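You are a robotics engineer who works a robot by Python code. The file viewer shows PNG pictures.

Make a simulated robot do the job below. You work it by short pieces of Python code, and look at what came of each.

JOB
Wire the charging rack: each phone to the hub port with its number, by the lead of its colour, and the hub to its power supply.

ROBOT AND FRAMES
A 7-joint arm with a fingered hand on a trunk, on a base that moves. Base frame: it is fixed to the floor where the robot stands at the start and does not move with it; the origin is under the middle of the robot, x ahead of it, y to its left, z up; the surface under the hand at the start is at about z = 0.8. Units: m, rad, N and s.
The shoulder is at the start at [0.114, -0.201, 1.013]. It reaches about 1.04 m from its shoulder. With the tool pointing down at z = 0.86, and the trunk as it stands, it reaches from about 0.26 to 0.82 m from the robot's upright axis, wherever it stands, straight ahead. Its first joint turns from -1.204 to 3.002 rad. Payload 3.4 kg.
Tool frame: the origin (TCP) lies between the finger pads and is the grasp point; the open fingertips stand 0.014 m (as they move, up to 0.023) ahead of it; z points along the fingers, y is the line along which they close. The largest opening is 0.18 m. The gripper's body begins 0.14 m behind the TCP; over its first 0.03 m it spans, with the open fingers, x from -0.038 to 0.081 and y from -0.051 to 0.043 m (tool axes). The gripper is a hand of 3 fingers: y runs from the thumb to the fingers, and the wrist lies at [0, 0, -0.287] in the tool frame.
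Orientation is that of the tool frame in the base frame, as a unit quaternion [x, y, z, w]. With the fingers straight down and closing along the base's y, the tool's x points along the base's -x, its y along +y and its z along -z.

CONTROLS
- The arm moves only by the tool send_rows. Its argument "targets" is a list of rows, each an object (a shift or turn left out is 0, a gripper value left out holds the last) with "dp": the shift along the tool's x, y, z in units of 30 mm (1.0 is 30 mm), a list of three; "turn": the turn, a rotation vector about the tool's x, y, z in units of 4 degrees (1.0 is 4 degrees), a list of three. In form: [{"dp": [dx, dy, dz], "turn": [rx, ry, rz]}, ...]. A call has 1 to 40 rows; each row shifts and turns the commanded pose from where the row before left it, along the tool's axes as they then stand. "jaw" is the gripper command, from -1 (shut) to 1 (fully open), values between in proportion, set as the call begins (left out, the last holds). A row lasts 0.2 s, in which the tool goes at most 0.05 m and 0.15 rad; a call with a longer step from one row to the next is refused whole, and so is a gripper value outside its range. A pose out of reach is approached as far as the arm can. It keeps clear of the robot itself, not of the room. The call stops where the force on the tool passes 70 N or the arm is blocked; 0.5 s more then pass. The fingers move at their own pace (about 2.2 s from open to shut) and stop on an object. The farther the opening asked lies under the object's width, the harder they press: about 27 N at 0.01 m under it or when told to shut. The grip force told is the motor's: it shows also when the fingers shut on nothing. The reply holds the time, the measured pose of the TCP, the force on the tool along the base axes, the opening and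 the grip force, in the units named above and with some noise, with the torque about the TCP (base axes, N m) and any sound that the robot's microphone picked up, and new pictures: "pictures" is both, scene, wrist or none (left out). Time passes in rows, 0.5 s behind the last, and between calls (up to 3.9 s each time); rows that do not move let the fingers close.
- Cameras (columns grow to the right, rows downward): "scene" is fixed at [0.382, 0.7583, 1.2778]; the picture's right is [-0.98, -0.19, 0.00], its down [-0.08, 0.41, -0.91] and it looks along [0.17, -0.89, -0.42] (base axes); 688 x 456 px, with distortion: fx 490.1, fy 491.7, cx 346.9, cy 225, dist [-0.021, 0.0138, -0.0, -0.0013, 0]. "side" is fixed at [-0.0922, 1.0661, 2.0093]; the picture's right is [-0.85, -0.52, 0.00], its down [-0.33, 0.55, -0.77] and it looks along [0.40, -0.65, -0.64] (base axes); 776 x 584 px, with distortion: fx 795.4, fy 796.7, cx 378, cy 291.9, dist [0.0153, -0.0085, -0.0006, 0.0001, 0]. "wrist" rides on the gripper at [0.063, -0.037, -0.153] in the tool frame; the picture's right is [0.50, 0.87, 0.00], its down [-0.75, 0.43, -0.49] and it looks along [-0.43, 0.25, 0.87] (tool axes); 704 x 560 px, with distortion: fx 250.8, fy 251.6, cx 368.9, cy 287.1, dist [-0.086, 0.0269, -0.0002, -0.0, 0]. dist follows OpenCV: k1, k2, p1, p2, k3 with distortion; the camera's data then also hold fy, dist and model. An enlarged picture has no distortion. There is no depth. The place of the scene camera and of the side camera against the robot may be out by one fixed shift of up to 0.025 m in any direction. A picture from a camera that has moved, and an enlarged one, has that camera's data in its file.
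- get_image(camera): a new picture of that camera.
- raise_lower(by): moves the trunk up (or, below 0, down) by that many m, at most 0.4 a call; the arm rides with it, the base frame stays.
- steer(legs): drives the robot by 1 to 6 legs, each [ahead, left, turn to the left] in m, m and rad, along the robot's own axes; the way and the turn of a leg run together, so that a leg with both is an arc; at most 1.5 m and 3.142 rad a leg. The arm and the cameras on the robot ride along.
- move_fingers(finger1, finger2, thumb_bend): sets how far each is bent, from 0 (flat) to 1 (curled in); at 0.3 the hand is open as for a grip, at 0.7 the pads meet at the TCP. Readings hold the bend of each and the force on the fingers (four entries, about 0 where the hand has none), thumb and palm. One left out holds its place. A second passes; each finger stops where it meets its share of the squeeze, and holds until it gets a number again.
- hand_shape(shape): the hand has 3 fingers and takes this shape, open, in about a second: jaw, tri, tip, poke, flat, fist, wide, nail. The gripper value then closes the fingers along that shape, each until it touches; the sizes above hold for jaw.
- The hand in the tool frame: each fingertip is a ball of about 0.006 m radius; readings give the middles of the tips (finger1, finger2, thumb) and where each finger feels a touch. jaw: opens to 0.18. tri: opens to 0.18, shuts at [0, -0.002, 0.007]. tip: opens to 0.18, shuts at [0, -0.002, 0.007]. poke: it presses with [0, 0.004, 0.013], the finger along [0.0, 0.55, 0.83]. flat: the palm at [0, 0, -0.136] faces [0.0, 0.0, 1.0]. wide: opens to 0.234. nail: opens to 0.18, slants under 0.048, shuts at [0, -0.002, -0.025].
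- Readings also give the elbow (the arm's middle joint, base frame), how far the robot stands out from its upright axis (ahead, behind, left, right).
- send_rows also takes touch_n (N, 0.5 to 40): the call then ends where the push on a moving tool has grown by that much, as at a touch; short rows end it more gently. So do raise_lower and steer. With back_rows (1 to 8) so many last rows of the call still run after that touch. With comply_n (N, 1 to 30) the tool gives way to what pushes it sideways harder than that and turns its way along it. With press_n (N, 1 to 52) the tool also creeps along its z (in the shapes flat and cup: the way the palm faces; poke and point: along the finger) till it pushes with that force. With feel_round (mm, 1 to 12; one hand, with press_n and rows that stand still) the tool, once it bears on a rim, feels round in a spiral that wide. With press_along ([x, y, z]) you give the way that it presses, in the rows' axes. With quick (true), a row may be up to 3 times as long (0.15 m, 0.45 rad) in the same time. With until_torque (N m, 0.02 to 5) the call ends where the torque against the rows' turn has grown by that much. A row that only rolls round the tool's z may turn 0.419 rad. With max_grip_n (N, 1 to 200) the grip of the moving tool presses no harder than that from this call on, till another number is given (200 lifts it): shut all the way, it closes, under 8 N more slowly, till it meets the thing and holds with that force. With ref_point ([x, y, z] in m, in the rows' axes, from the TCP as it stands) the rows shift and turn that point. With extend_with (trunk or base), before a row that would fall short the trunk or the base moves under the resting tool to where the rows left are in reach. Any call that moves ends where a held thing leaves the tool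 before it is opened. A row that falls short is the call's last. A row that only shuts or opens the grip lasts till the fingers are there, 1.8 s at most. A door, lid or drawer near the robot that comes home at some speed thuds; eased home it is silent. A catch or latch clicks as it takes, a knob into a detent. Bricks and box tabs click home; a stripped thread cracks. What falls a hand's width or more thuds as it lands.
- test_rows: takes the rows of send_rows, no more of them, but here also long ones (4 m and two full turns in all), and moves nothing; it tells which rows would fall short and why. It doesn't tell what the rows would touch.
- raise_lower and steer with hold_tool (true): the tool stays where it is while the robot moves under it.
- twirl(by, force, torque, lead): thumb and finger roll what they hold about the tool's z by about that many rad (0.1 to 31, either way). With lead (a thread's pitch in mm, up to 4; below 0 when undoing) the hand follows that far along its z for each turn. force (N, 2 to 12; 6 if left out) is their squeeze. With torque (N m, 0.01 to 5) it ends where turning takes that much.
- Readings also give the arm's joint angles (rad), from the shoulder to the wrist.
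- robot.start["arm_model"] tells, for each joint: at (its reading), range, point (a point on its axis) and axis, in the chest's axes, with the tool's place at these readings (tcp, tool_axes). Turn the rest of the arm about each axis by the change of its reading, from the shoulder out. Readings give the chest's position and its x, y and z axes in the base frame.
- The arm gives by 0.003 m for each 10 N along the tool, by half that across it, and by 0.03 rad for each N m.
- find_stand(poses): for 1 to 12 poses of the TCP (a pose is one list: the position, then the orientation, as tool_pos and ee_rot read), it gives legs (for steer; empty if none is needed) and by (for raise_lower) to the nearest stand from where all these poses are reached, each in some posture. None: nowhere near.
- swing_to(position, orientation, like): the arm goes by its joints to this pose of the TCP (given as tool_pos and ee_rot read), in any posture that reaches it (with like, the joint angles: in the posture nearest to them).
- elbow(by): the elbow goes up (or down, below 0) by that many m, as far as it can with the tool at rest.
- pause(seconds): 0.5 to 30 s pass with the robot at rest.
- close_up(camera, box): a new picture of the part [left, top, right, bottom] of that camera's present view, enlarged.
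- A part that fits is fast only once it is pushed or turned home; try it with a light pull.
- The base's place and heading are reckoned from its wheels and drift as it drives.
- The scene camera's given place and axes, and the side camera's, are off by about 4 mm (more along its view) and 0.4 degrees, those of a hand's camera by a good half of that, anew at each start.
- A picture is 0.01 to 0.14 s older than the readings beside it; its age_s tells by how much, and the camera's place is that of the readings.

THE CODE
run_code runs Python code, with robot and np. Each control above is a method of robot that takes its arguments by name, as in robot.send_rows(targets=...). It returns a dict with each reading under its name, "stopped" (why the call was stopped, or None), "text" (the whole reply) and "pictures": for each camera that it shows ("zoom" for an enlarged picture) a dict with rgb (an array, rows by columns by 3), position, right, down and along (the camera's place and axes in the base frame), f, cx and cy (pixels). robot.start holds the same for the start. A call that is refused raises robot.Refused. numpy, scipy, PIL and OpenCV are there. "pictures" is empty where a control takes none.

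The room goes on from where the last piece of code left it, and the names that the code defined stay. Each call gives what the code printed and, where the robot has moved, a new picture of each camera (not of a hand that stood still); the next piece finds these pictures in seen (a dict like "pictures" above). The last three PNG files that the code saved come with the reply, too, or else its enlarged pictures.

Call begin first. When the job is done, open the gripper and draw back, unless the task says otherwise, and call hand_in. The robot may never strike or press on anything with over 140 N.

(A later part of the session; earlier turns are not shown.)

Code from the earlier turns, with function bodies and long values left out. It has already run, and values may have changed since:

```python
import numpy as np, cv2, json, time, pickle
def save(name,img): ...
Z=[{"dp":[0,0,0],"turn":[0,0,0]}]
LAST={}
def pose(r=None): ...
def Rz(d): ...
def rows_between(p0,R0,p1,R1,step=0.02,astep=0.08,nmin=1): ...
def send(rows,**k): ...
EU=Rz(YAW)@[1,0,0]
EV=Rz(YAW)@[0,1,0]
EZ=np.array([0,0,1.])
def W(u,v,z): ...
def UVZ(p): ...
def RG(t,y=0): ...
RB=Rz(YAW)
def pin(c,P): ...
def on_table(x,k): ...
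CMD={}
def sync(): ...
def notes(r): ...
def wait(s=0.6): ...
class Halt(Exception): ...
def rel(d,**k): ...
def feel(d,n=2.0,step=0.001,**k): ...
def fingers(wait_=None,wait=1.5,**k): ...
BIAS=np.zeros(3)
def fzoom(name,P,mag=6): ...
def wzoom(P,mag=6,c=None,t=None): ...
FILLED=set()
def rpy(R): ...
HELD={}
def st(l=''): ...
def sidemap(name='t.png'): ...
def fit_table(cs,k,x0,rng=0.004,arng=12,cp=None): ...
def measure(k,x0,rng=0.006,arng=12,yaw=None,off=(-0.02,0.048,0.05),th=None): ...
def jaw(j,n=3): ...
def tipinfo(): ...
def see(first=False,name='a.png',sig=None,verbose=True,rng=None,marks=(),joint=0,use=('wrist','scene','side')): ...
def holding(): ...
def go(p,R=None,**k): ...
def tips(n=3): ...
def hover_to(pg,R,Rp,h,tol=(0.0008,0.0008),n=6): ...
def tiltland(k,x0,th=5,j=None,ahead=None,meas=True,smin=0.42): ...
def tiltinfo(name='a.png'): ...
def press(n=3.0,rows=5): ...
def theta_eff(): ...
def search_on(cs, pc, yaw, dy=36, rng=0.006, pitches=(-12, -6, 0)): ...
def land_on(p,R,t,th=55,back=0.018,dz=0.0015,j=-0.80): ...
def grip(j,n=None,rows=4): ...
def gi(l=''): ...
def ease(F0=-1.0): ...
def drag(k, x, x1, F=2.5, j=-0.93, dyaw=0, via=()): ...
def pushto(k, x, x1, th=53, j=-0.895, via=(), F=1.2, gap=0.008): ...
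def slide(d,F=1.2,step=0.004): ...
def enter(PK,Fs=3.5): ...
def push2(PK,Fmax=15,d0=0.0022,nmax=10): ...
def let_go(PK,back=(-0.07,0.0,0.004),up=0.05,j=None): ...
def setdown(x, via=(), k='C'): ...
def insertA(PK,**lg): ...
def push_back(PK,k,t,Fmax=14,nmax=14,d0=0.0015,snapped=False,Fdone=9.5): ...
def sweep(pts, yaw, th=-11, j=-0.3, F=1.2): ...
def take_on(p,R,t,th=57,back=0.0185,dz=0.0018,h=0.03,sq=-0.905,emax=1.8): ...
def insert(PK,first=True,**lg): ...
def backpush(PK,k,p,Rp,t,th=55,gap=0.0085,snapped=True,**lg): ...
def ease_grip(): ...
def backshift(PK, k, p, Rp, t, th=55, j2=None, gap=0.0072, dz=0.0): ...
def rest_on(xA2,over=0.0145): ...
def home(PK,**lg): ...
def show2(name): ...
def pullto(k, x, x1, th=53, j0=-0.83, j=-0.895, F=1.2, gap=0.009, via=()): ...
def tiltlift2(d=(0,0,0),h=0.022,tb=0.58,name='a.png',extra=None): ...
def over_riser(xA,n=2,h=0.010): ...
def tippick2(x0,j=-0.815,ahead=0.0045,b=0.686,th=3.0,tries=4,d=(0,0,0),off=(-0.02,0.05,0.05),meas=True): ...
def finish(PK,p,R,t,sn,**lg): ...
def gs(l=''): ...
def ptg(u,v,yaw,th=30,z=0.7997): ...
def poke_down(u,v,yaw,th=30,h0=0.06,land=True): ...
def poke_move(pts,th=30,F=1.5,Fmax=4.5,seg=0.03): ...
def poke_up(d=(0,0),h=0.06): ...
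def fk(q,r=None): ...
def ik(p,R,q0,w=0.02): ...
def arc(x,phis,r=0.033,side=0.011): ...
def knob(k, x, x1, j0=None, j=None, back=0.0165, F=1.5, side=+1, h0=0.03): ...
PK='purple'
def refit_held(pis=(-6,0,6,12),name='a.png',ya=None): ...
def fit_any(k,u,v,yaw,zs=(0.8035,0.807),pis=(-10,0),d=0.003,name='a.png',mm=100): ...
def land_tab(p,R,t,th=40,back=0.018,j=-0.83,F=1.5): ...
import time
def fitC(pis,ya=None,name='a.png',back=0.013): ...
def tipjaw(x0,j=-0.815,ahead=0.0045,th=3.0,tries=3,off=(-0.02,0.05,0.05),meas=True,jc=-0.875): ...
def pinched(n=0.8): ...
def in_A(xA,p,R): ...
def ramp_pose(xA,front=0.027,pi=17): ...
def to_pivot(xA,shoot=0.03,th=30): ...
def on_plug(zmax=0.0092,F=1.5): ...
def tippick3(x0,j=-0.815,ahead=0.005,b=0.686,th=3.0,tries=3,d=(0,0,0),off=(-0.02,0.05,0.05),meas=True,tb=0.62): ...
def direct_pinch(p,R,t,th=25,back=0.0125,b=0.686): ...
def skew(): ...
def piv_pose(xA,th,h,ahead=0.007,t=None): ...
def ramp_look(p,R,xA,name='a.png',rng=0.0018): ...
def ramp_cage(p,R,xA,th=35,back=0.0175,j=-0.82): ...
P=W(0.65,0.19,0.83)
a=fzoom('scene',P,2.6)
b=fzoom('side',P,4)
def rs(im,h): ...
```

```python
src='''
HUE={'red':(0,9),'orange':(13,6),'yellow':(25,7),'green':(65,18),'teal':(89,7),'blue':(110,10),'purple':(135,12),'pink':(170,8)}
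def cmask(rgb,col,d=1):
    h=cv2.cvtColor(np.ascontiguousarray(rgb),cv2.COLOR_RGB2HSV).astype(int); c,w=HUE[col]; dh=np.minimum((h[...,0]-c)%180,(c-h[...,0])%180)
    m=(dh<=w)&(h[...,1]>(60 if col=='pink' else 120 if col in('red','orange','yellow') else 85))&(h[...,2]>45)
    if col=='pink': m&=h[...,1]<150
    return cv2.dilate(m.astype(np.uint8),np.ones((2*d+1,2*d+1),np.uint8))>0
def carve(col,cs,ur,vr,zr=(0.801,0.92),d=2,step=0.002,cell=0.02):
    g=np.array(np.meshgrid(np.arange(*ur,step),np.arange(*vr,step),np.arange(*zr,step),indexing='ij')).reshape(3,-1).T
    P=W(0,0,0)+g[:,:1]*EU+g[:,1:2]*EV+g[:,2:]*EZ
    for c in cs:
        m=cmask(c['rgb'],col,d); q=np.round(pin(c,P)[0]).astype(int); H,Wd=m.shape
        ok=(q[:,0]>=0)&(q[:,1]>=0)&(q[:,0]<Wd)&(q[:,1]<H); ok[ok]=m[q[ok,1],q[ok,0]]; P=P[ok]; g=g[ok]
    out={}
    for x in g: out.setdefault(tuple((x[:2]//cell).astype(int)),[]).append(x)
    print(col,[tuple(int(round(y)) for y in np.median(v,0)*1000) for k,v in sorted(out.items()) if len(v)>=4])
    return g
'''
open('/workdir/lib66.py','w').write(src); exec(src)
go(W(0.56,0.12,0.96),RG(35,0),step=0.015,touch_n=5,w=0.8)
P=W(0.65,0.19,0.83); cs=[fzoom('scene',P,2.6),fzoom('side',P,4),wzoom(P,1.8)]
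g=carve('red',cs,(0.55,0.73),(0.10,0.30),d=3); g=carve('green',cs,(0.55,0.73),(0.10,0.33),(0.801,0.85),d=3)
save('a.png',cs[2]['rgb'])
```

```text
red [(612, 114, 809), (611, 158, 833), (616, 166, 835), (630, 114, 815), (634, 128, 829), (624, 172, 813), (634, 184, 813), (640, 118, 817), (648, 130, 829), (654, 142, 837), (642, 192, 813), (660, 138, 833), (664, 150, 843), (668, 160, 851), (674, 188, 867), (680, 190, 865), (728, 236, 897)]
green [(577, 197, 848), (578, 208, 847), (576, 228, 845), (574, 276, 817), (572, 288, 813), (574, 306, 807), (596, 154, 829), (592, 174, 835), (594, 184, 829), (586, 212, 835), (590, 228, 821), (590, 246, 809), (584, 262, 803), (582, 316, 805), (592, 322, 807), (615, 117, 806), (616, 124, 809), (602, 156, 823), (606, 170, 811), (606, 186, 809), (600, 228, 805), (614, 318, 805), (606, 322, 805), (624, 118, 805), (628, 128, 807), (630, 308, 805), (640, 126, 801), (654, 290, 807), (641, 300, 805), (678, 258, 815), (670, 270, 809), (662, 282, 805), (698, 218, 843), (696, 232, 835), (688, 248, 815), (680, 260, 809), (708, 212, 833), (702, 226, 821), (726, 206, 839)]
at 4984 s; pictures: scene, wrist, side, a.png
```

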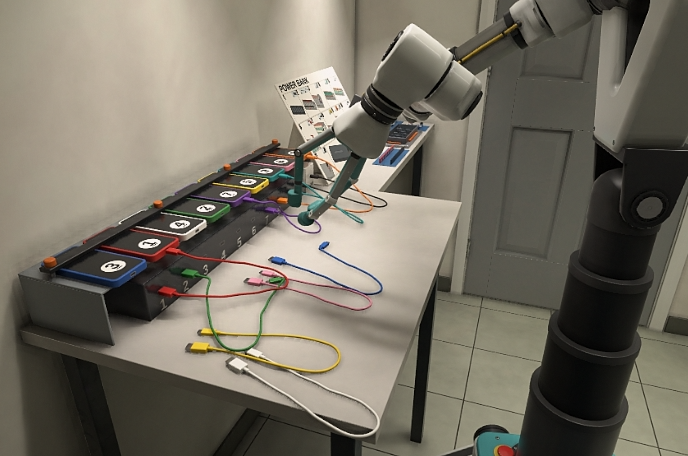

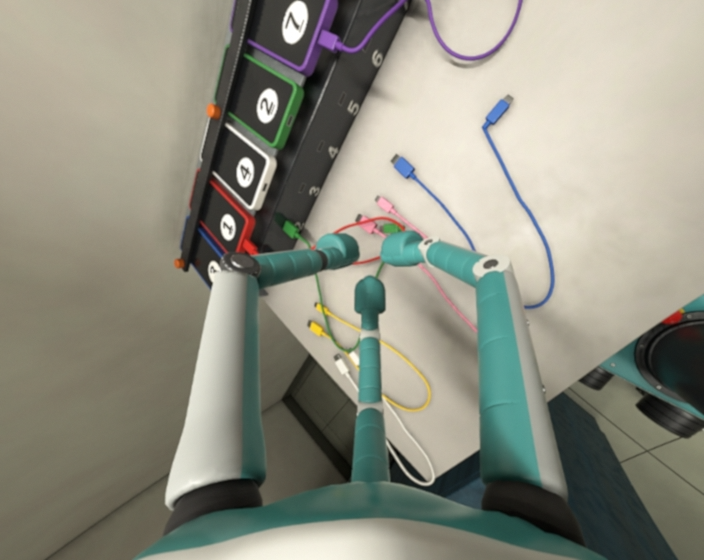

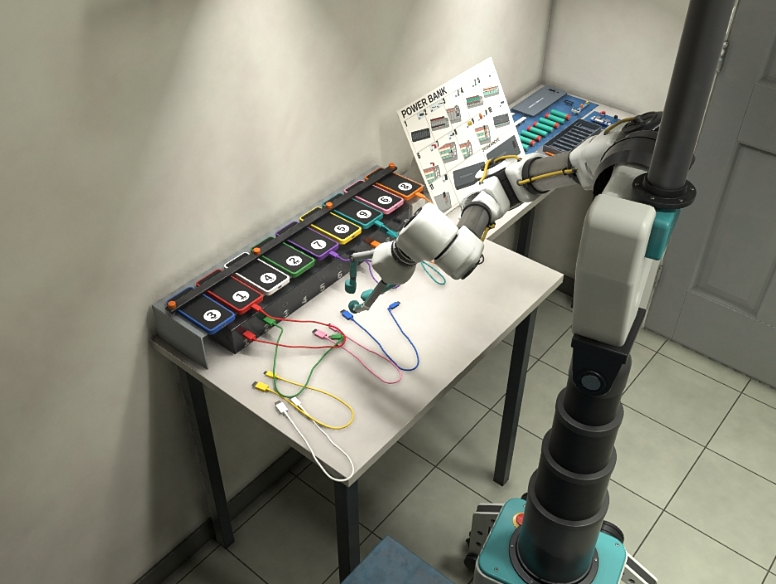

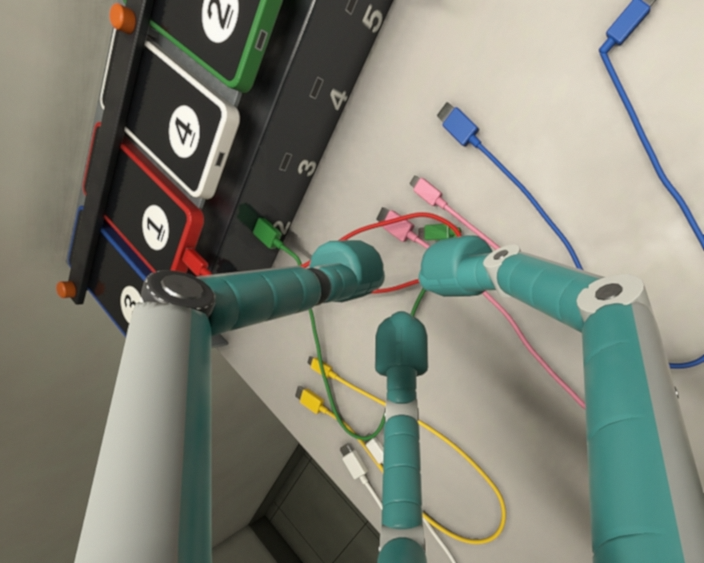

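```python
sweep([(0.622,0.243),(0.52,0.235),(0.435,0.228)],0,F=1.5)
print(LAST['elbow'],LAST['joint angles'])
go(W(0.52,-0.02,0.93),RG(15,0),step=0.015); im=sidemap('t.png')
```

```text
landed [-1.1 -0.1  1.1]
  touch p [584.4 242.6 822.2] F [ 0.2 -0.8  1.7] b [0.56, 0.56, 0.56] ff [0.0, 0.0, 1.3] touch [None, None, [-1.0, -39.6, 15.6]]
  swept p [401.  227.9 821.8] F [ 4.2 -0.2  3.2] b [0.56, 0.56, 0.56] ff [0.1, 0.0, 1.7] touch [None, None, [-1.5, -41.2, 15.0]]
[0.4403, -0.2038, 1.1096] [1.002, 0.192, -1.426, 1.939, 1.227, -1.724, -1.248]
at 5015 s; pictures: scene, wrist, side, t.png
```

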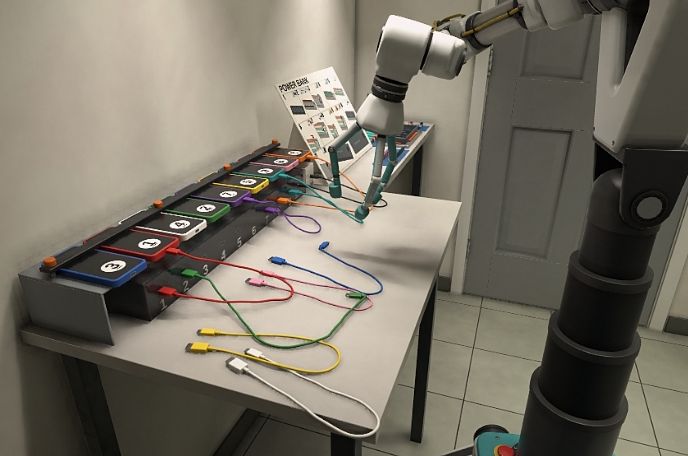

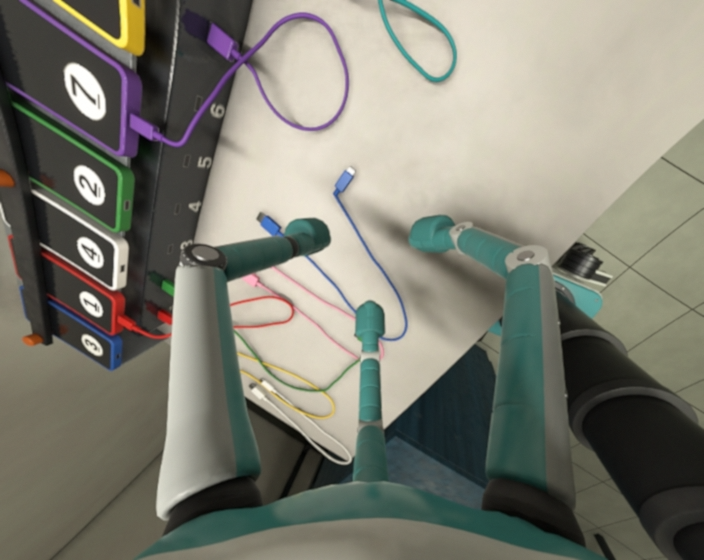

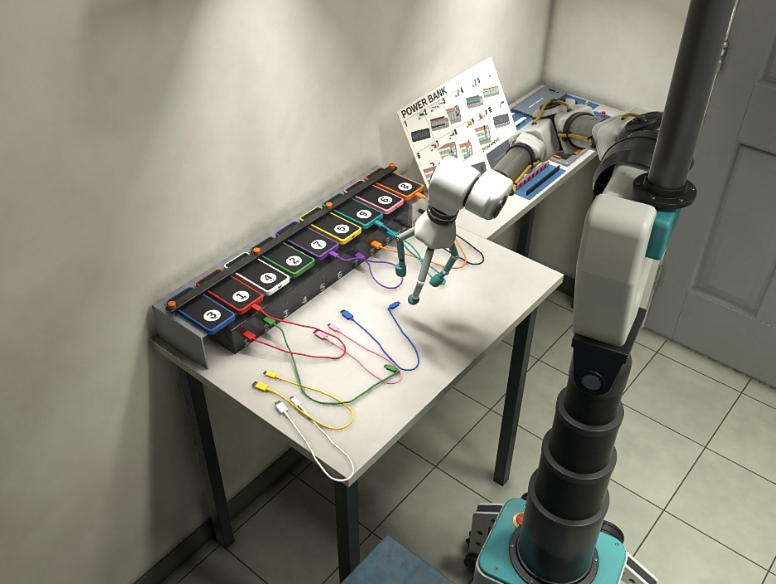

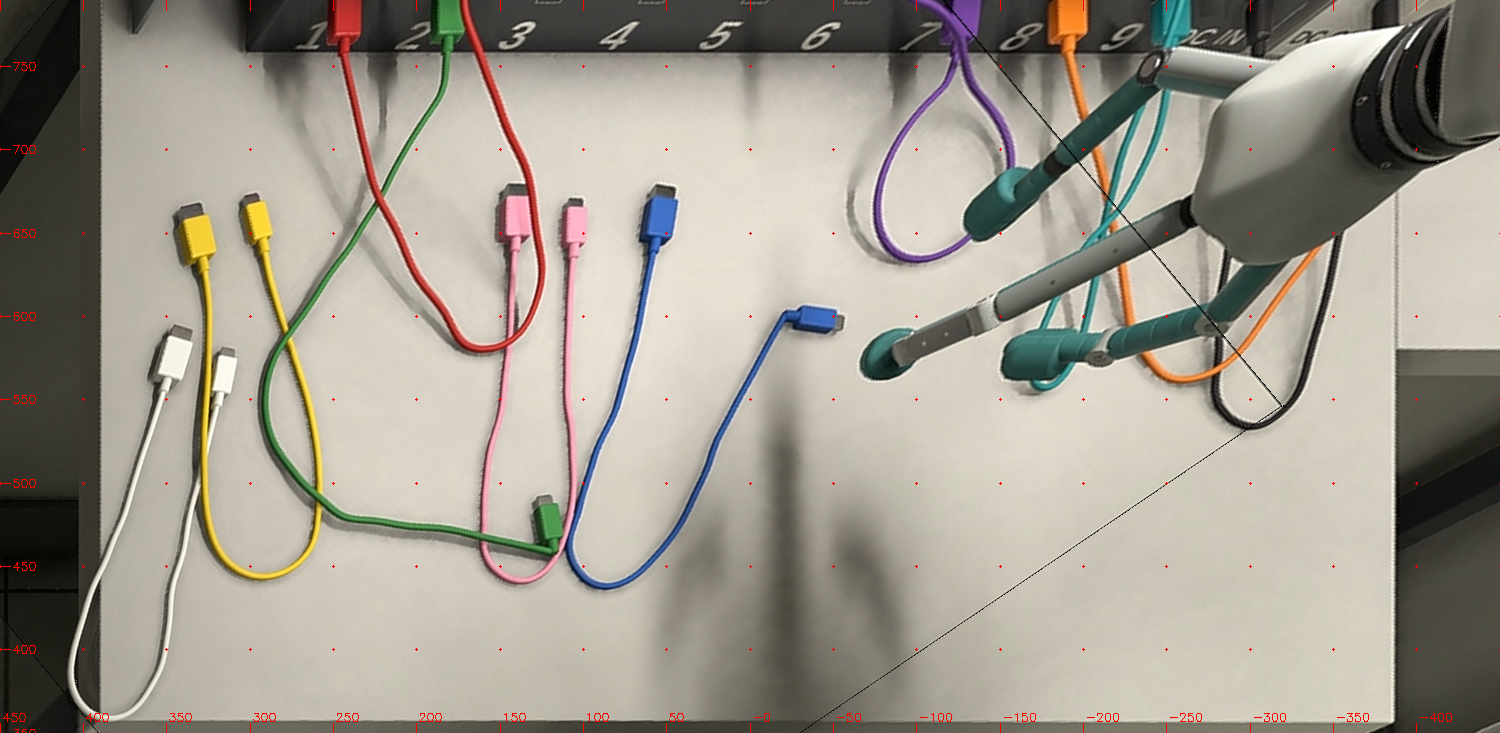

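```python
sweep([(0.492,0.195),(0.445,0.192),(0.405,0.205),(0.398,0.235)],-20,F=1.2)
print(LAST['elbow'],LAST['joint angles'])
go(W(0.52,-0.02,0.93),RG(15,0),step=0.015); im=sidemap('t.png')
```

```text
landed [0.4 0.4 0.9]
  touch p [459.4 208.1 823. ] F [0.1 0.4 1.6] b [0.56, 0.56, 0.56] ff [0.0, 0.0, 1.6] touch [None, None, [-0.2, -39.5, 14.1]]
  swept p [364.  247.3 821.2] F [ 0.4 -0.4  0.3] b [0.56, 0.56, 0.55] ff [0.0, 0.0, 0.1] touch []
[0.4236, -0.1962, 1.0841] [0.925, 0.169, -1.419, 2.016, 1.134, -1.723, -0.841]
at 5044 s; pictures: scene, wrist, side, t.png
```

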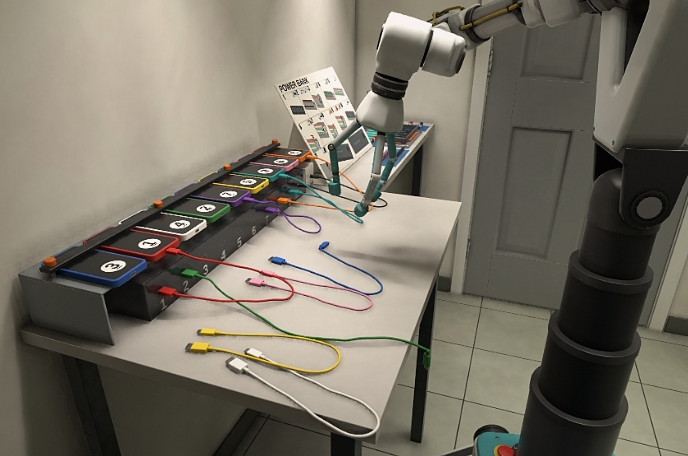

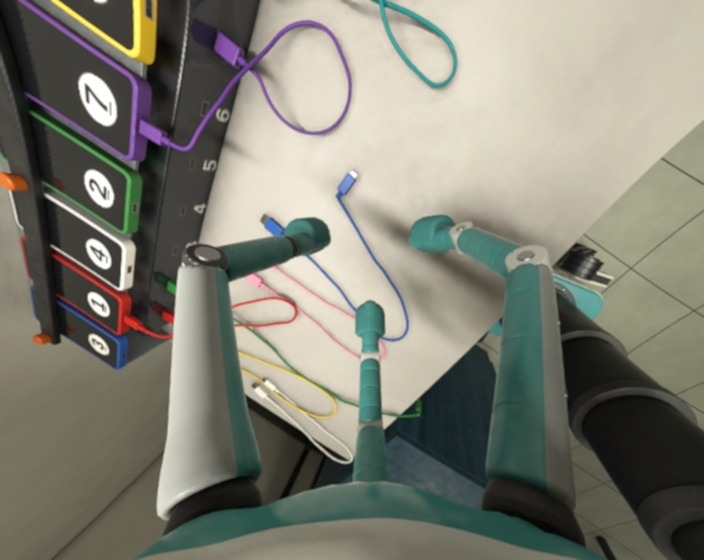

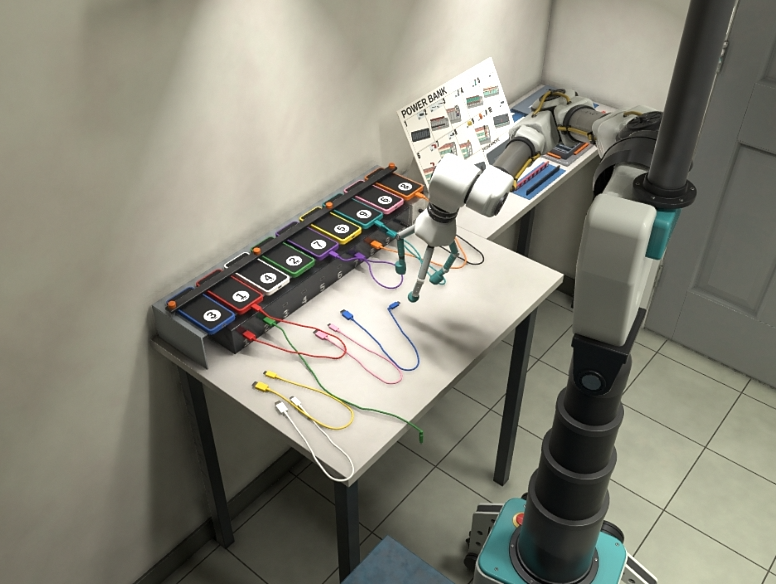

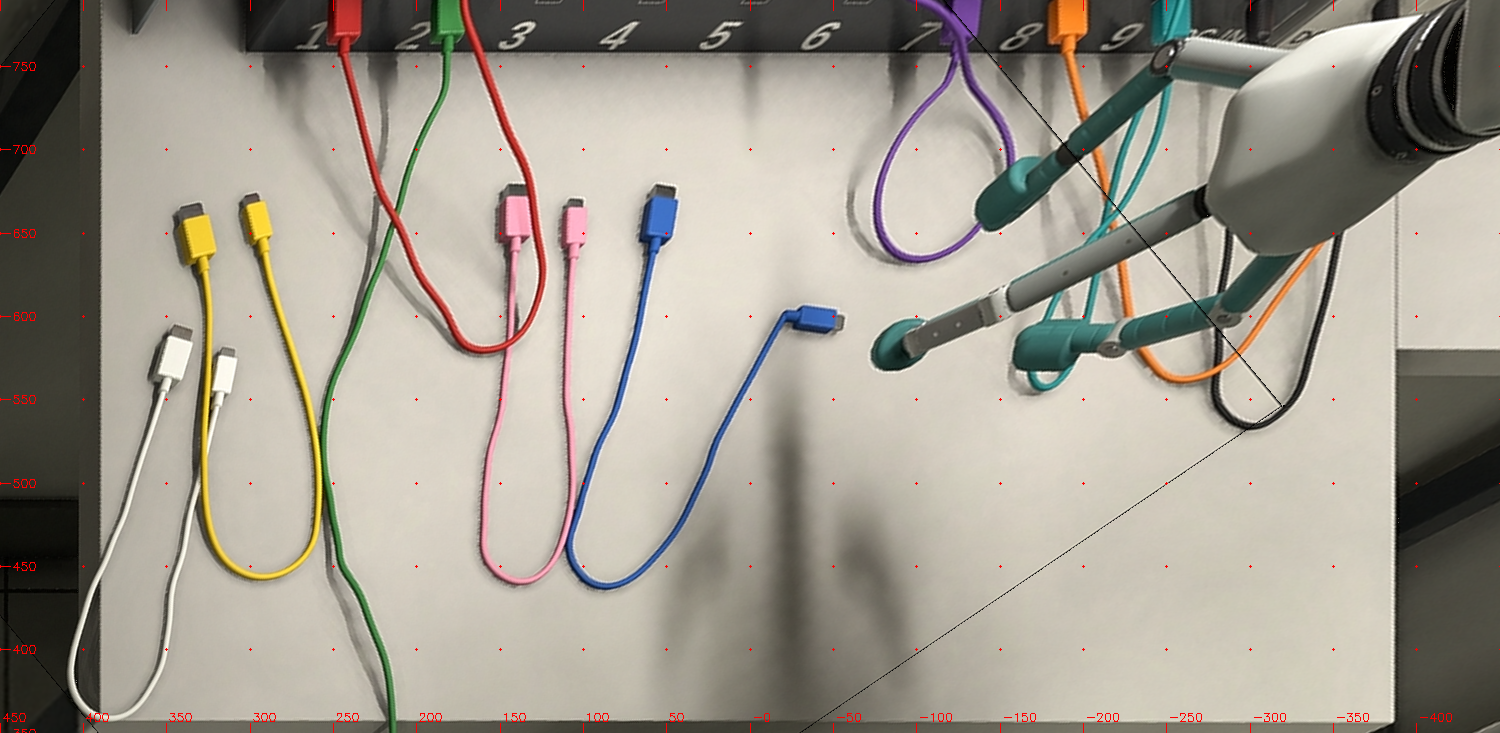

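```python
src='''
def pivot(xA,th0=30,th1=54,ahead=0.0065):
    t=HELD['t']
    pg,Rg=piv_pose(xA,th0,0.015,ahead,t); hover_to(pg,Rg,RB@Rz(xA[2]),0.0,(0.0012,0.0008),n=4)
    P=[piv_pose(xA,th,h,ahead,t) for th,h in ((th0,0.0110),(th0+8,0.0104),((th0+8+th1)/2,0.0102),(th1,0.0100))]
    gp=HELD['p']-HELD['R'][:,0]*(HELD['R'][:,0]@(HELD['p']-HELD['G'])); bk=np.linalg.norm(HELD['p']-gp)
    for i,(pg,Rg) in enumerate(P):
        go(pg,Rg,step=0.0015,**({'touch_n':2.0} if i==0 else {})); pinched()
    st('  leaned '+tipinfo())
    HELD['R']=pose()[1].T@RB@Rz(xA[2]); HELD['p']=gp+bk*HELD['R'][:,0]
    p,R,tip=see(True,None,rng=0.0024,sig=(2,2,2,8,8,8)); in_A(xA,p,R); im0=HELD['img']
    grip(-0.89,200,3); wait(1.5); gs('  jaw'); HELD['G']=np.array([0,0.006,0.0076])
    p,R,tip=see(True,None,rng=0.0024,sig=(2,2,2,8,8,8)); in_A(xA,p,R); save('a.png',np.vstack([im0,HELD['img']]))
    return p,R
def firm(F=13,j=-0.925,n=12):
    grip(j,200,3); gs('  '+str(j))
    for i in range(n):
        wait(1.5)
        if not holding() and i>1: gs('  lost?'); raise Halt('lost')
        if min(LAST['finger forces'][:2])>F: break
    gs('  firm after %.0f s'%(1.5*i+1.5))
def ingrip(): print('  grip',np.round(HELD['R'].T@(HELD['G']-HELD['p'])*1000,1),round(theta_eff(),1))
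'''
open('/workdir/lib67.py','w').write(src); exec(src)
PK='pink'
out=tippick3(np.array([0.665,0.104,0]),off=(-0.02,0.03,0.075))
```

```text
fit C [662.2 103.8  -2.2] 0.52
  refit [0.5 0.6 0.1] 0.54
  landed [ 1.9  1.5 -0.8] x [ 12.7 -11.6] h [7.8 7.9]
  touch p [655.5 106.2 815.3] F [0.  0.1 0.5] b [0.67, 0.67, 0.66] ff [0.4, 0.3, 0.2] touch [[6.2, 6.6, 8.5], None, None]
  tilt [ 0.8  1.2 -3.3] [0.49, 0.33, 0.49] tips in plug frame [[-12.4, -8.8, 4.9], [-12.4, 12.1, 4.6], [8.4, 2.0, 6.0]]
  state tips [[10.4, 6.3, 6.9], [-10.5, 6.0, 6.9], [-0.1, -14.7, 7.2]] ff [2.0, 1.3, 1.0] w 0.0159 gf 0.4 F [ 0.2 -0.   2.8] touch [[7.2, 6.9, 11.1], [-7.0, 7.6, 9.1], [0.2, -12.8, 12.6]]
  again [662.2 105.8  -3.3] 0.56
  refit [ 1.1 -1.9 -0. ] 0.57
  landed [ 1.2  1.6 -0.6] x [ 12.8 -13.2] h [8.8 7.7]
  touch p [655.1 106.  815.5] F [0.2 0.2 0.6] b [0.66, 0.66, 0.66] ff [0.0, 0.1, 0.3] touch [None, None, [-0.1, -13.2, 12.8]]
  tilt [ 0.6  5.3 -4.6] [0.52, 0.4, 0.51] tips in plug frame [[-14.3, -12.9, 5.1], [-15.6, 12.6, 5.2], [6.9, 0.5, 7.5]]
  state tips [[12.6, 6.9, 7.7], [-13.1, 8.1, 6.8], [-0.2, -14.8, 8.3]] ff [1.0, 0.7, 0.8] w 0.017 gf 0.1 F [0.6 0.3 2. ] touch [[10.7, 9.7, 14.5], [-10.4, 10.8, 13.2], [0.0, -11.5, 11.9]]
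  again [661.2 104.2  -4.3] 0.56
  refit [-0.1  1.5 -0.1] 0.53
  landed [-0.7  0.   0.5] x [ 8.1 -8.8] h [10.7 10.5]
  touch p [649.1 106.6 816.5] F [-0.2 -0.2  1.5] b [0.69, 0.69, 0.67] ff [3.1, 3.1, 0.2] touch [[5.7, 5.5, 11.8], [-5.6, 4.9, 11.7], None]
!! stopped in row 2: the held thing left the tool; the commanded pose is now the measured one
  tilt [ 0.4  0.1 -6.7] [0.5, 0.37, 0.5] tips in plug frame [[-16.6, -14.1, 8.2], [-17.6, 12.4, 6.7], [5.2, -0.3, 8.6]]
  tilt [ 0.1  6.7 -9.7] [0.48, 0.26, 0.28] tips in plug frame [[-14.3, -14.5, 2.5], [-16.7, 11.3, 1.8], [6.1, 0.6, 4.9]]
  tilt [ 0.7 13.8 -6.9] [0.51, 0.51, 0.51] tips in plug frame [[-16.0, -12.5, 0.5], [-16.3, 13.2, 0.3], [5.4, 1.3, 7.5]]
  state tips [[12.9, 8.1, 7.2], [-12.0, 6.6, 7.1], [0.1, -15.0, 6.6]] ff [1.8, 0.1, 0.7] w 0.0164 gf 0.1 F [-0.3 -0.8  2.3] touch [[11.1, 12.0, 14.1], None, [-0.7, -12.0, 12.0]]
  closed x [17.9 -3. ] h [9.  9.5] p [651.9 107.6 815.6] F [-0.1 -0.7  2.1] b [0.64, 0.7, 0.67] ff [2.9, 2.9, 0.0] touch [[14.7, 7.0, 5.3], [2.1, 8.2, 6.0], None]
  again [656.7 110.9   6.6] 0.5
Traceback (most recent call last):
  File "code397", line 26, in <module>
    out=tippick3(np.array([0.665,0.104,0]),off=(-0.02,0.03,0.075))
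Halt: not tipped
at 5120 s; pictures: scene, wrist, side, a.png
```

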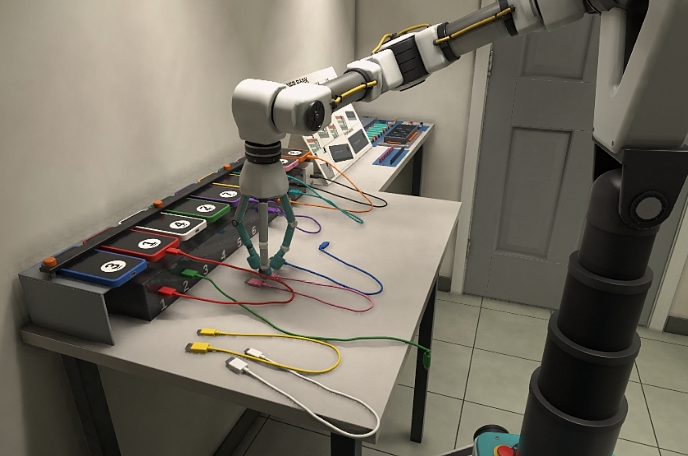

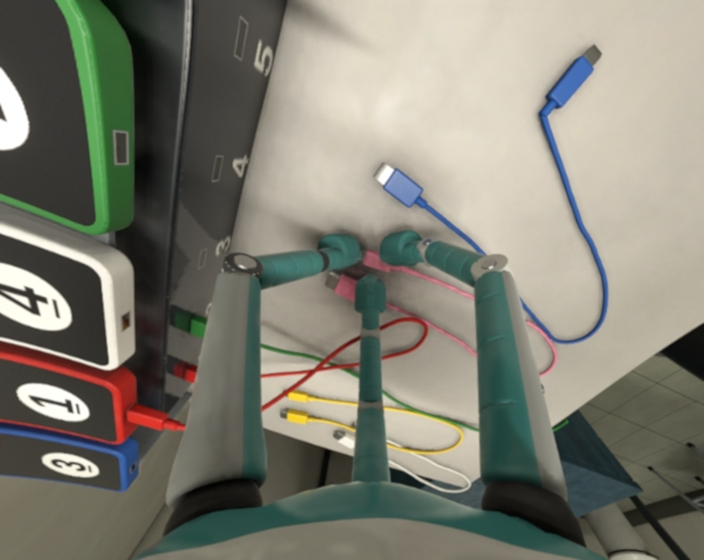

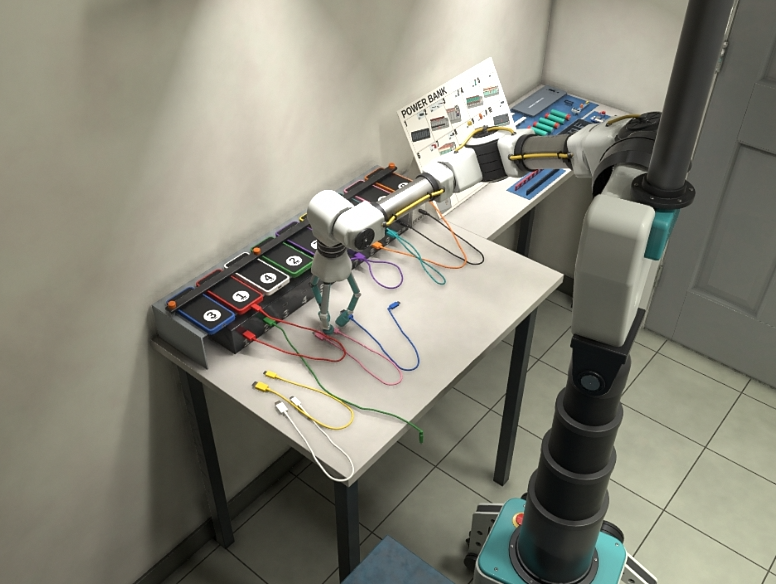

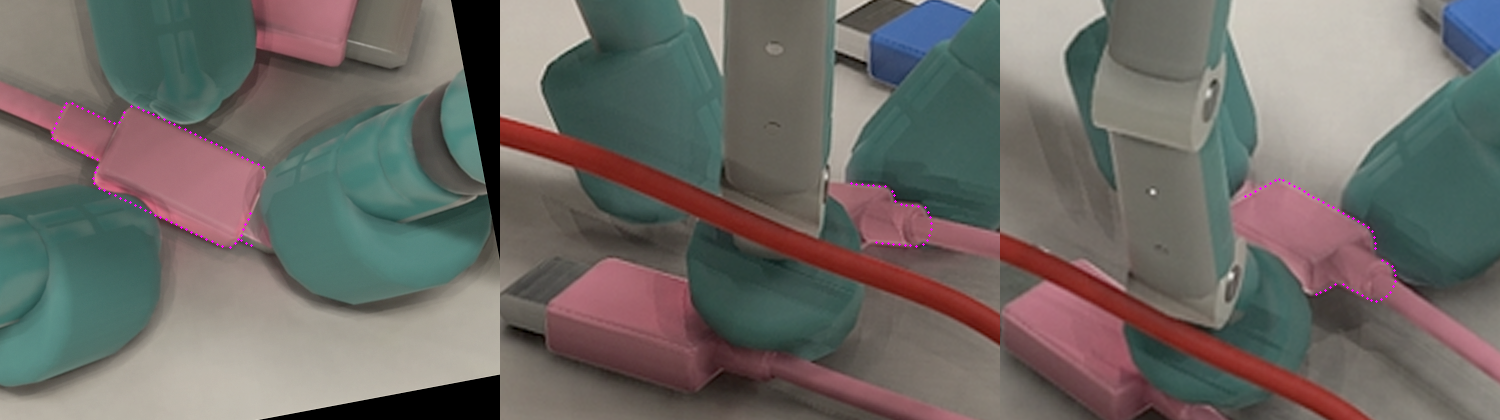

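```python
src='''
def tippick4(x0,b0=0.657,tb0=0.668,ahead=0.0045,b=0.687,th=2.0,tries=3,off=(-0.02,0.05,0.05),meas=True,tb=0.62):
    k='C'; HELD.clear(); x=np.array(x0,float)
    fingers(finger1=0.64,finger2=0.64,thumb_bend=0.645,wait=0.5)
    if meas:
        x,s,im=measure(k,x,th=th,off=off)
        if s<0.4: save('a.png',im); raise Halt('poor fit')
    for i in range(tries):
        fingers(finger1=b0,finger2=b0,thumb_bend=tb0,wait=1.0); T=tips(4); print('  tips',np.round(T*1000,1).tolist())
        nail=np.array([T[:2,0].mean()*0.5+T[2,0]*0.5,T[2,1]-0.0004,T[2,2]+0.0072])
        def target(x):
            pb,Rp=on_table(x,k); R=RG(th,x[2]); N=pb+ahead*Rp[:,0]; N[2]=0.8025; return N-BIAS-R@nail,R,Rp,pb
        pg,R,Rp,pb=target(x)
        if i==0: go(pg+[0,0,0.04],R,step=0.01,w=0)
        hover_to(pg,R,Rp,0.013,(0.002,0.002))
        z=wzoom(pb-0.008*Rp[:,0],6); x2,s2=fit_table([z],k,x,0.0018,3)
        if s2>0.4: x=np.r_[(x[:2]+x2[:2])/2,x[2]]
        pg,R,Rp,pb=target(x); hover_to(pg,R,Rp,0.008)
        feel([0,0,-0.014],2.0); e=Rp.T@(pose()[0]-pg)*1000; print('  landed',np.round(e,1),tipinfo())
        HELD.update(k=k,x=x,Gw=pb-0.015*Rp[:,0]+[0,0,0.004],Rp=Rp,pb=pb); press(3.0)
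        for m in range(4):
            p,R,t,L,img=tiltinfo(None); pi=rpy(R)[1]; h=L[:2,2].mean(); tx=L[2,0]
            if (pi>=9 and h<3.0) or m==3 or tx>8.5: break
            dd=np.clip(5-tx,-2,2.5)/1000*Rp[:,0]-np.clip(L[:2,1].mean(),-1.5,1.5)/1000*Rp[:,1]*0.7
            r=send(rows_between(CMD['p'],CMD['R'],CMD['p']+dd,CMD['R'],0.0008,0.05)+Z*3,press_n=3.0); notes(r); wait(0.5); sync()
        x=np.r_[UVZ(p-t+BIAS)[:2],rpy(R)[2]]; gi('  state'); bk=-L[:2,0].mean()
        if pi>=7.5 and 13<bk<21 and h<3.8:
            for m in range(3):
                if max(LAST['finger forces'][:2])<0.6: break
                rel([0,0,0.0004],lrn=False)
            fingers(finger1=b,finger2=b,wait=1.0); st('  closed '+tipinfo())
            if on_plug(0.0092,2.5): break
            fingers(finger1=0.65,finger2=0.65,wait=0.5)
        HELD.clear(); sync(); rel([0,0,0.012],step=0.003,lrn=False,soft=True); fingers(finger1=0.64,finger2=0.64,thumb_bend=0.645,wait=0.5)
        z=wzoom(W(x[0],x[1],0.803)-0.008*R[:,0],6); x1,s1=fit_table([z],k,x,0.005,20); print('  again',np.round(x1*[1000,1000,1],1),round(s1,2))
        if s1>0.38: x=x1
        else: save('a.png',img); raise Halt('lost sight')
    else: save('a.png',img); print(x); raise Halt('not tipped')
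    return tiltlift2((0,0,0),extra=img,tb=tb)
'''
open('/workdir/lib68.py','w').write(src); exec(src)
out=tippick4(np.array([0.6567,0.1109,6.6]),meas=False,tries=2)
```

```text
tips [[15.5, 9.4, 6.7], [-15.9, 9.2, 7.7], [0.8, -16.0, 6.7]]
  landed [3.1 0.5 1.1] x [ 15.5 -15.9] h [10.1  9.2]
  tilt [0.4 4.6 6.1] [0.53, 0.42, 0.51] tips in plug frame [[-14.2, -16.4, 4.1], [-15.3, 14.3, 4.8], [8.6, -0.4, 8.8]]
  state tips [[15.9, 8.9, 8.5], [-14.8, 9.5, 7.6], [-0.2, -15.1, 6.1]] ff [2.7, 2.9, 0.0] w 0.0138 gf 2.8 F [ 0.3 -0.5  5.7] touch [[14.4, 12.3, 15.4], [-13.0, 11.9, 14.9], None]
!! stopped in row 4: the held thing left the tool; the commanded pose is now the measured one
STOPPED: stopped in row 4: the held thing left the tool; the commanded pose is now the measured one
  again [650.6 111.4   6.7] 0.48
  tips [[16.1, 8.7, 6.7], [-15.1, 8.9, 6.8], [-0.5, -14.9, 8.0]]
  landed [-0.3  1.  -0.5] x [ 16.1 -15.1] h [10.   9.9]
  tilt [-0.6  2.1  5.2] [0.51, 0.37, 0.49] tips in plug frame [[-13.0, -16.4, 3.5], [-14.8, 14.4, 4.4], [10.6, 0.1, 7.1]]
  state tips [[15.9, 8.7, 8.8], [-14.9, 9.5, 8.1], [0.2, -15.6, 7.2]] ff [3.5, 1.5, 0.2] w 0.0137 gf 2.1 F [ 0.2 -1.1  5.1] touch [[13.0, 11.7, 15.1], [-14.2, 12.9, 15.1], None]
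!! stopped in row 4: the held thing left the tool; the commanded pose is now the measured one
STOPPED: stopped in row 4: the held thing left the tool; the commanded pose is now the measured one
  again [646.3 110.7   5.3] 0.49
[0.6463 0.1107 5.2824]
Traceback (most recent call last):
  File "code398", line 42, in <module>
    out=tippick4(np.array([0.6567,0.1109,6.6]),meas=False,tries=2)
Halt: not tipped
at 5171 s; pictures: scene, wrist, side, a.png
```

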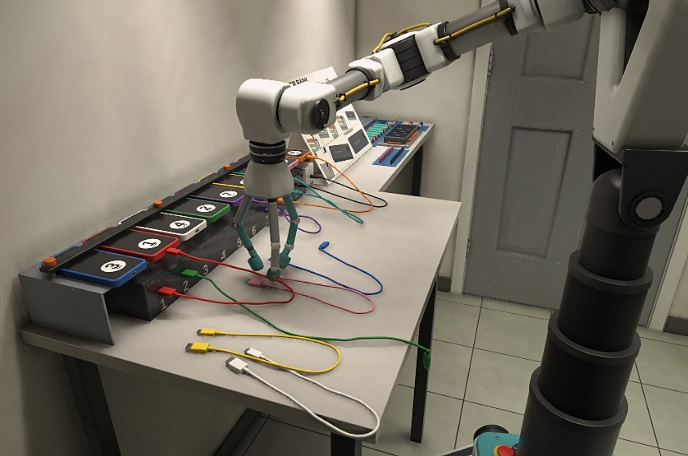

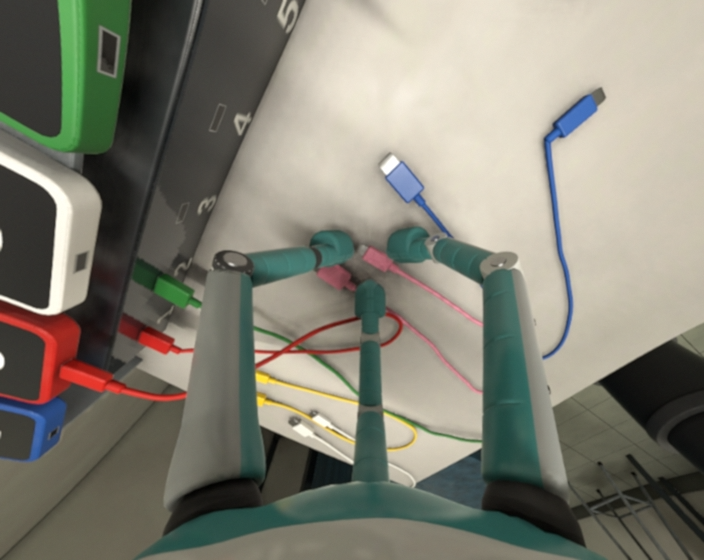

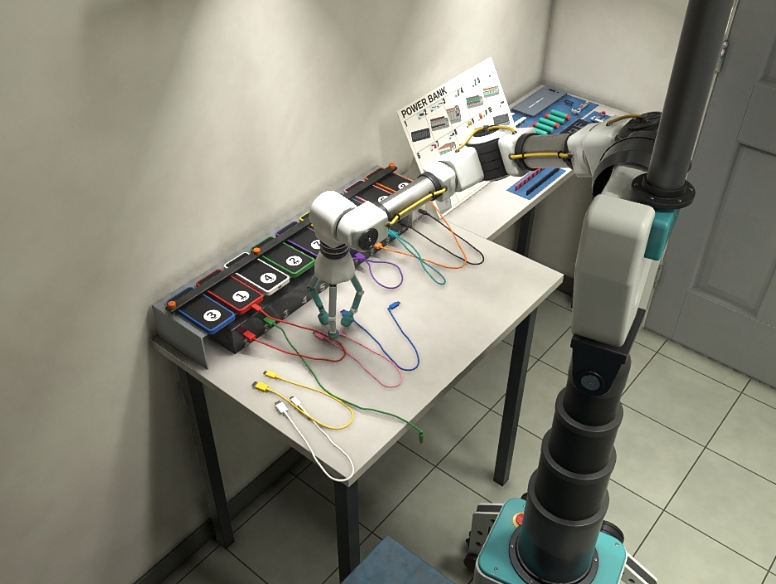

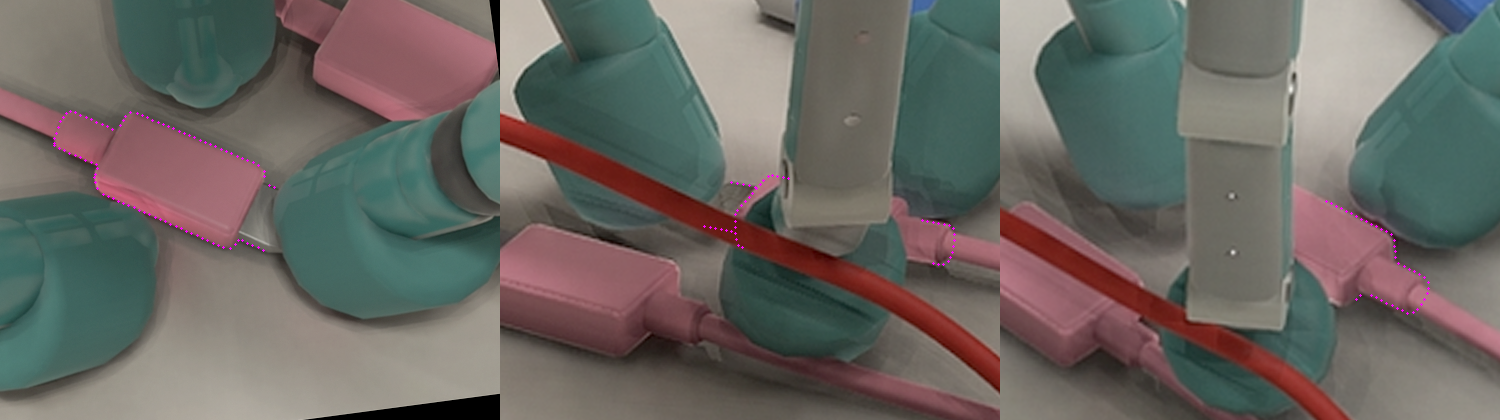

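```python
src='''
def tippick5(x0,j=-0.808,ahead=0.0038,b=0.687,th=1.5,tries=3,off=(-0.02,0.05,0.05),meas=True,tb=0.62):
    k='C'; HELD.clear(); jaw(-0.75); jaw(j); x0=np.array(x0,float)
    if meas:
        x0,s,im=measure(k,x0,th=th,off=off)
        if s<0.4: save('a.png',im); raise Halt('poor fit')
    for i in range(tries):
        e=tiltland(k,x0,th=th,j=j,ahead=ahead,meas=False)
        press(3.0)
        for m in range(4):
            p,R,t,L,img=tiltinfo(None); bk=-L[:2,0].mean(); pi=rpy(R)[1]; h=L[:2,2].mean(); shut=on_plug(0.013,1.0)
            if shut or (pi>=10 and h<2.8) or bk<15 or m==3: break
            Rp=HELD['Rp']; dd=np.clip(bk-17,0.8,2.2)/1000*Rp[:,0]-np.clip(L[:2,1].mean(),-1.5,1.5)/1000*Rp[:,1]*0.7
            r=send(rows_between(CMD['p'],CMD['R'],CMD['p']+dd,CMD['R'],0.0008,0.05)+Z*3,press_n=3.0); notes(r); wait(0.5); sync()
        x0=np.r_[UVZ(p-t+BIAS)[:2],rpy(R)[2]]; gi('  state')
        if shut and on_plug():
            rel([0,0,0.006],step=0.002,lrn=False); gi('  tripod up')
            if on_plug(0.0098,0.8):
                rel([0,0,0.014],step=0.003,lrn=False); gi('  tripod up2'); return fitC((12,22,32),back=0.015)
        elif not shut and pi>=7.5 and 13<bk<21:
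            for m in range(3):
                if max(LAST['finger forces'][:2])<0.6: break
                rel([0,0,0.0004],lrn=False)
            fingers(finger1=b,finger2=b,wait=1.0); st('  closed '+tipinfo())
            if on_plug(0.0092,2.5): break
            fingers(finger1=0.655,finger2=0.655,wait=0.5)
        if shut: jaw(-0.76,3)
        HELD.clear(); sync(); rel([0,0,0.012],step=0.003,lrn=False,soft=True); jaw(-0.75); jaw(j)
        z=wzoom(W(x0[0],x0[1],0.803)-0.008*R[:,0],6); x1,s1=fit_table([z],k,x0,0.005,20); print('  again',np.round(x1*[1000,1000,1],1),round(s1,2))
        if s1>0.38: x0=x1
        else: save('a.png',img); raise Halt('lost sight')
    else: save('a.png',img); print(x0); raise Halt('not tipped')
    return tiltlift2((0,0,0),extra=img,tb=tb)
'''
open('/workdir/lib69.py','w').write(src); exec(src)
out=tippick5(np.array([0.6463,0.1107,5.3]),meas=False,tries=3)
```

```text
refit [-0.6 -0.3 -0. ] 0.53
  landed [ 2.1 -2.   1.8] x [ 13.3 -13.5] h [11.5 11.1]
  touch p [636.4 107.4 818.2] F [1.1 0.1 1.9] b [0.66, 0.66, 0.66] ff [0.0, 0.1, 1.9] touch [None, None, [0.0, -15.2, 13.5]]
  tilt [ 0.2 12.2  6.8] [0.51, 0.39, 0.44] tips in plug frame [[-20.2, -14.0, 5.9], [-19.7, 12.8, 5.5], [1.2, -0.6, 10.9]]
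  tilt [-1.2 12.   6.2] [0.51, 0.34, 0.5] tips in plug frame [[-18.1, -12.8, 2.5], [-17.9, 14.0, 2.6], [3.2, 0.7, 7.7]]
  state tips [[13.3, 6.8, 6.8], [-13.5, 7.3, 7.2], [-0.8, -14.7, 7.0]] ff [0.0, 0.1, 1.7] w 0.0168 gf 0.1 F [0.5 0.3 1. ] touch [None, None, [1.5, -12.8, 11.8]]
  closed x [ 10.  -10.7] h [8.7 7.7] p [635.  109.8 815.8] F [-0.2  0.3  1.9] b [0.68, 0.68, 0.66] ff [4.6, 5.3, 1.7] touch [[5.7, 4.9, 8.3], [-6.5, 4.9, 8.1], [1.3, -13.0, 12.3]]
  up x [ 10.2 -10.9] h [15.6 15.5] p [636.7 108.6 822.8] F [-0.3  0.2 -0.4] b [0.68, 0.67, 0.66] ff [3.4, 3.4, 0.3] touch [[6.3, 6.2, 6.5], [-5.8, 6.1, 6.4], None]
  up x [  9.7 -11. ] h [31.1 30.4] p [636.5 108.5 838. ] F [-0.2  0.1 -0. ] b [0.67, 0.67, 0.62] ff [3.5, 3.6, 0.0] touch [[6.0, 7.8, 7.8], [-6.1, 6.0, 7.2], None]
  t [0.6 0.5 1.1] 3 tip [654.6  110.48 824.35] rpy [0.6 6.  2.8] slip [ 1.7 -0.5 -1.9] [0.47, 0.55, 0.5]
  grip [-17.6  -0.1   4.8]
at 5199 s; pictures: scene, wrist, side, a.png
```

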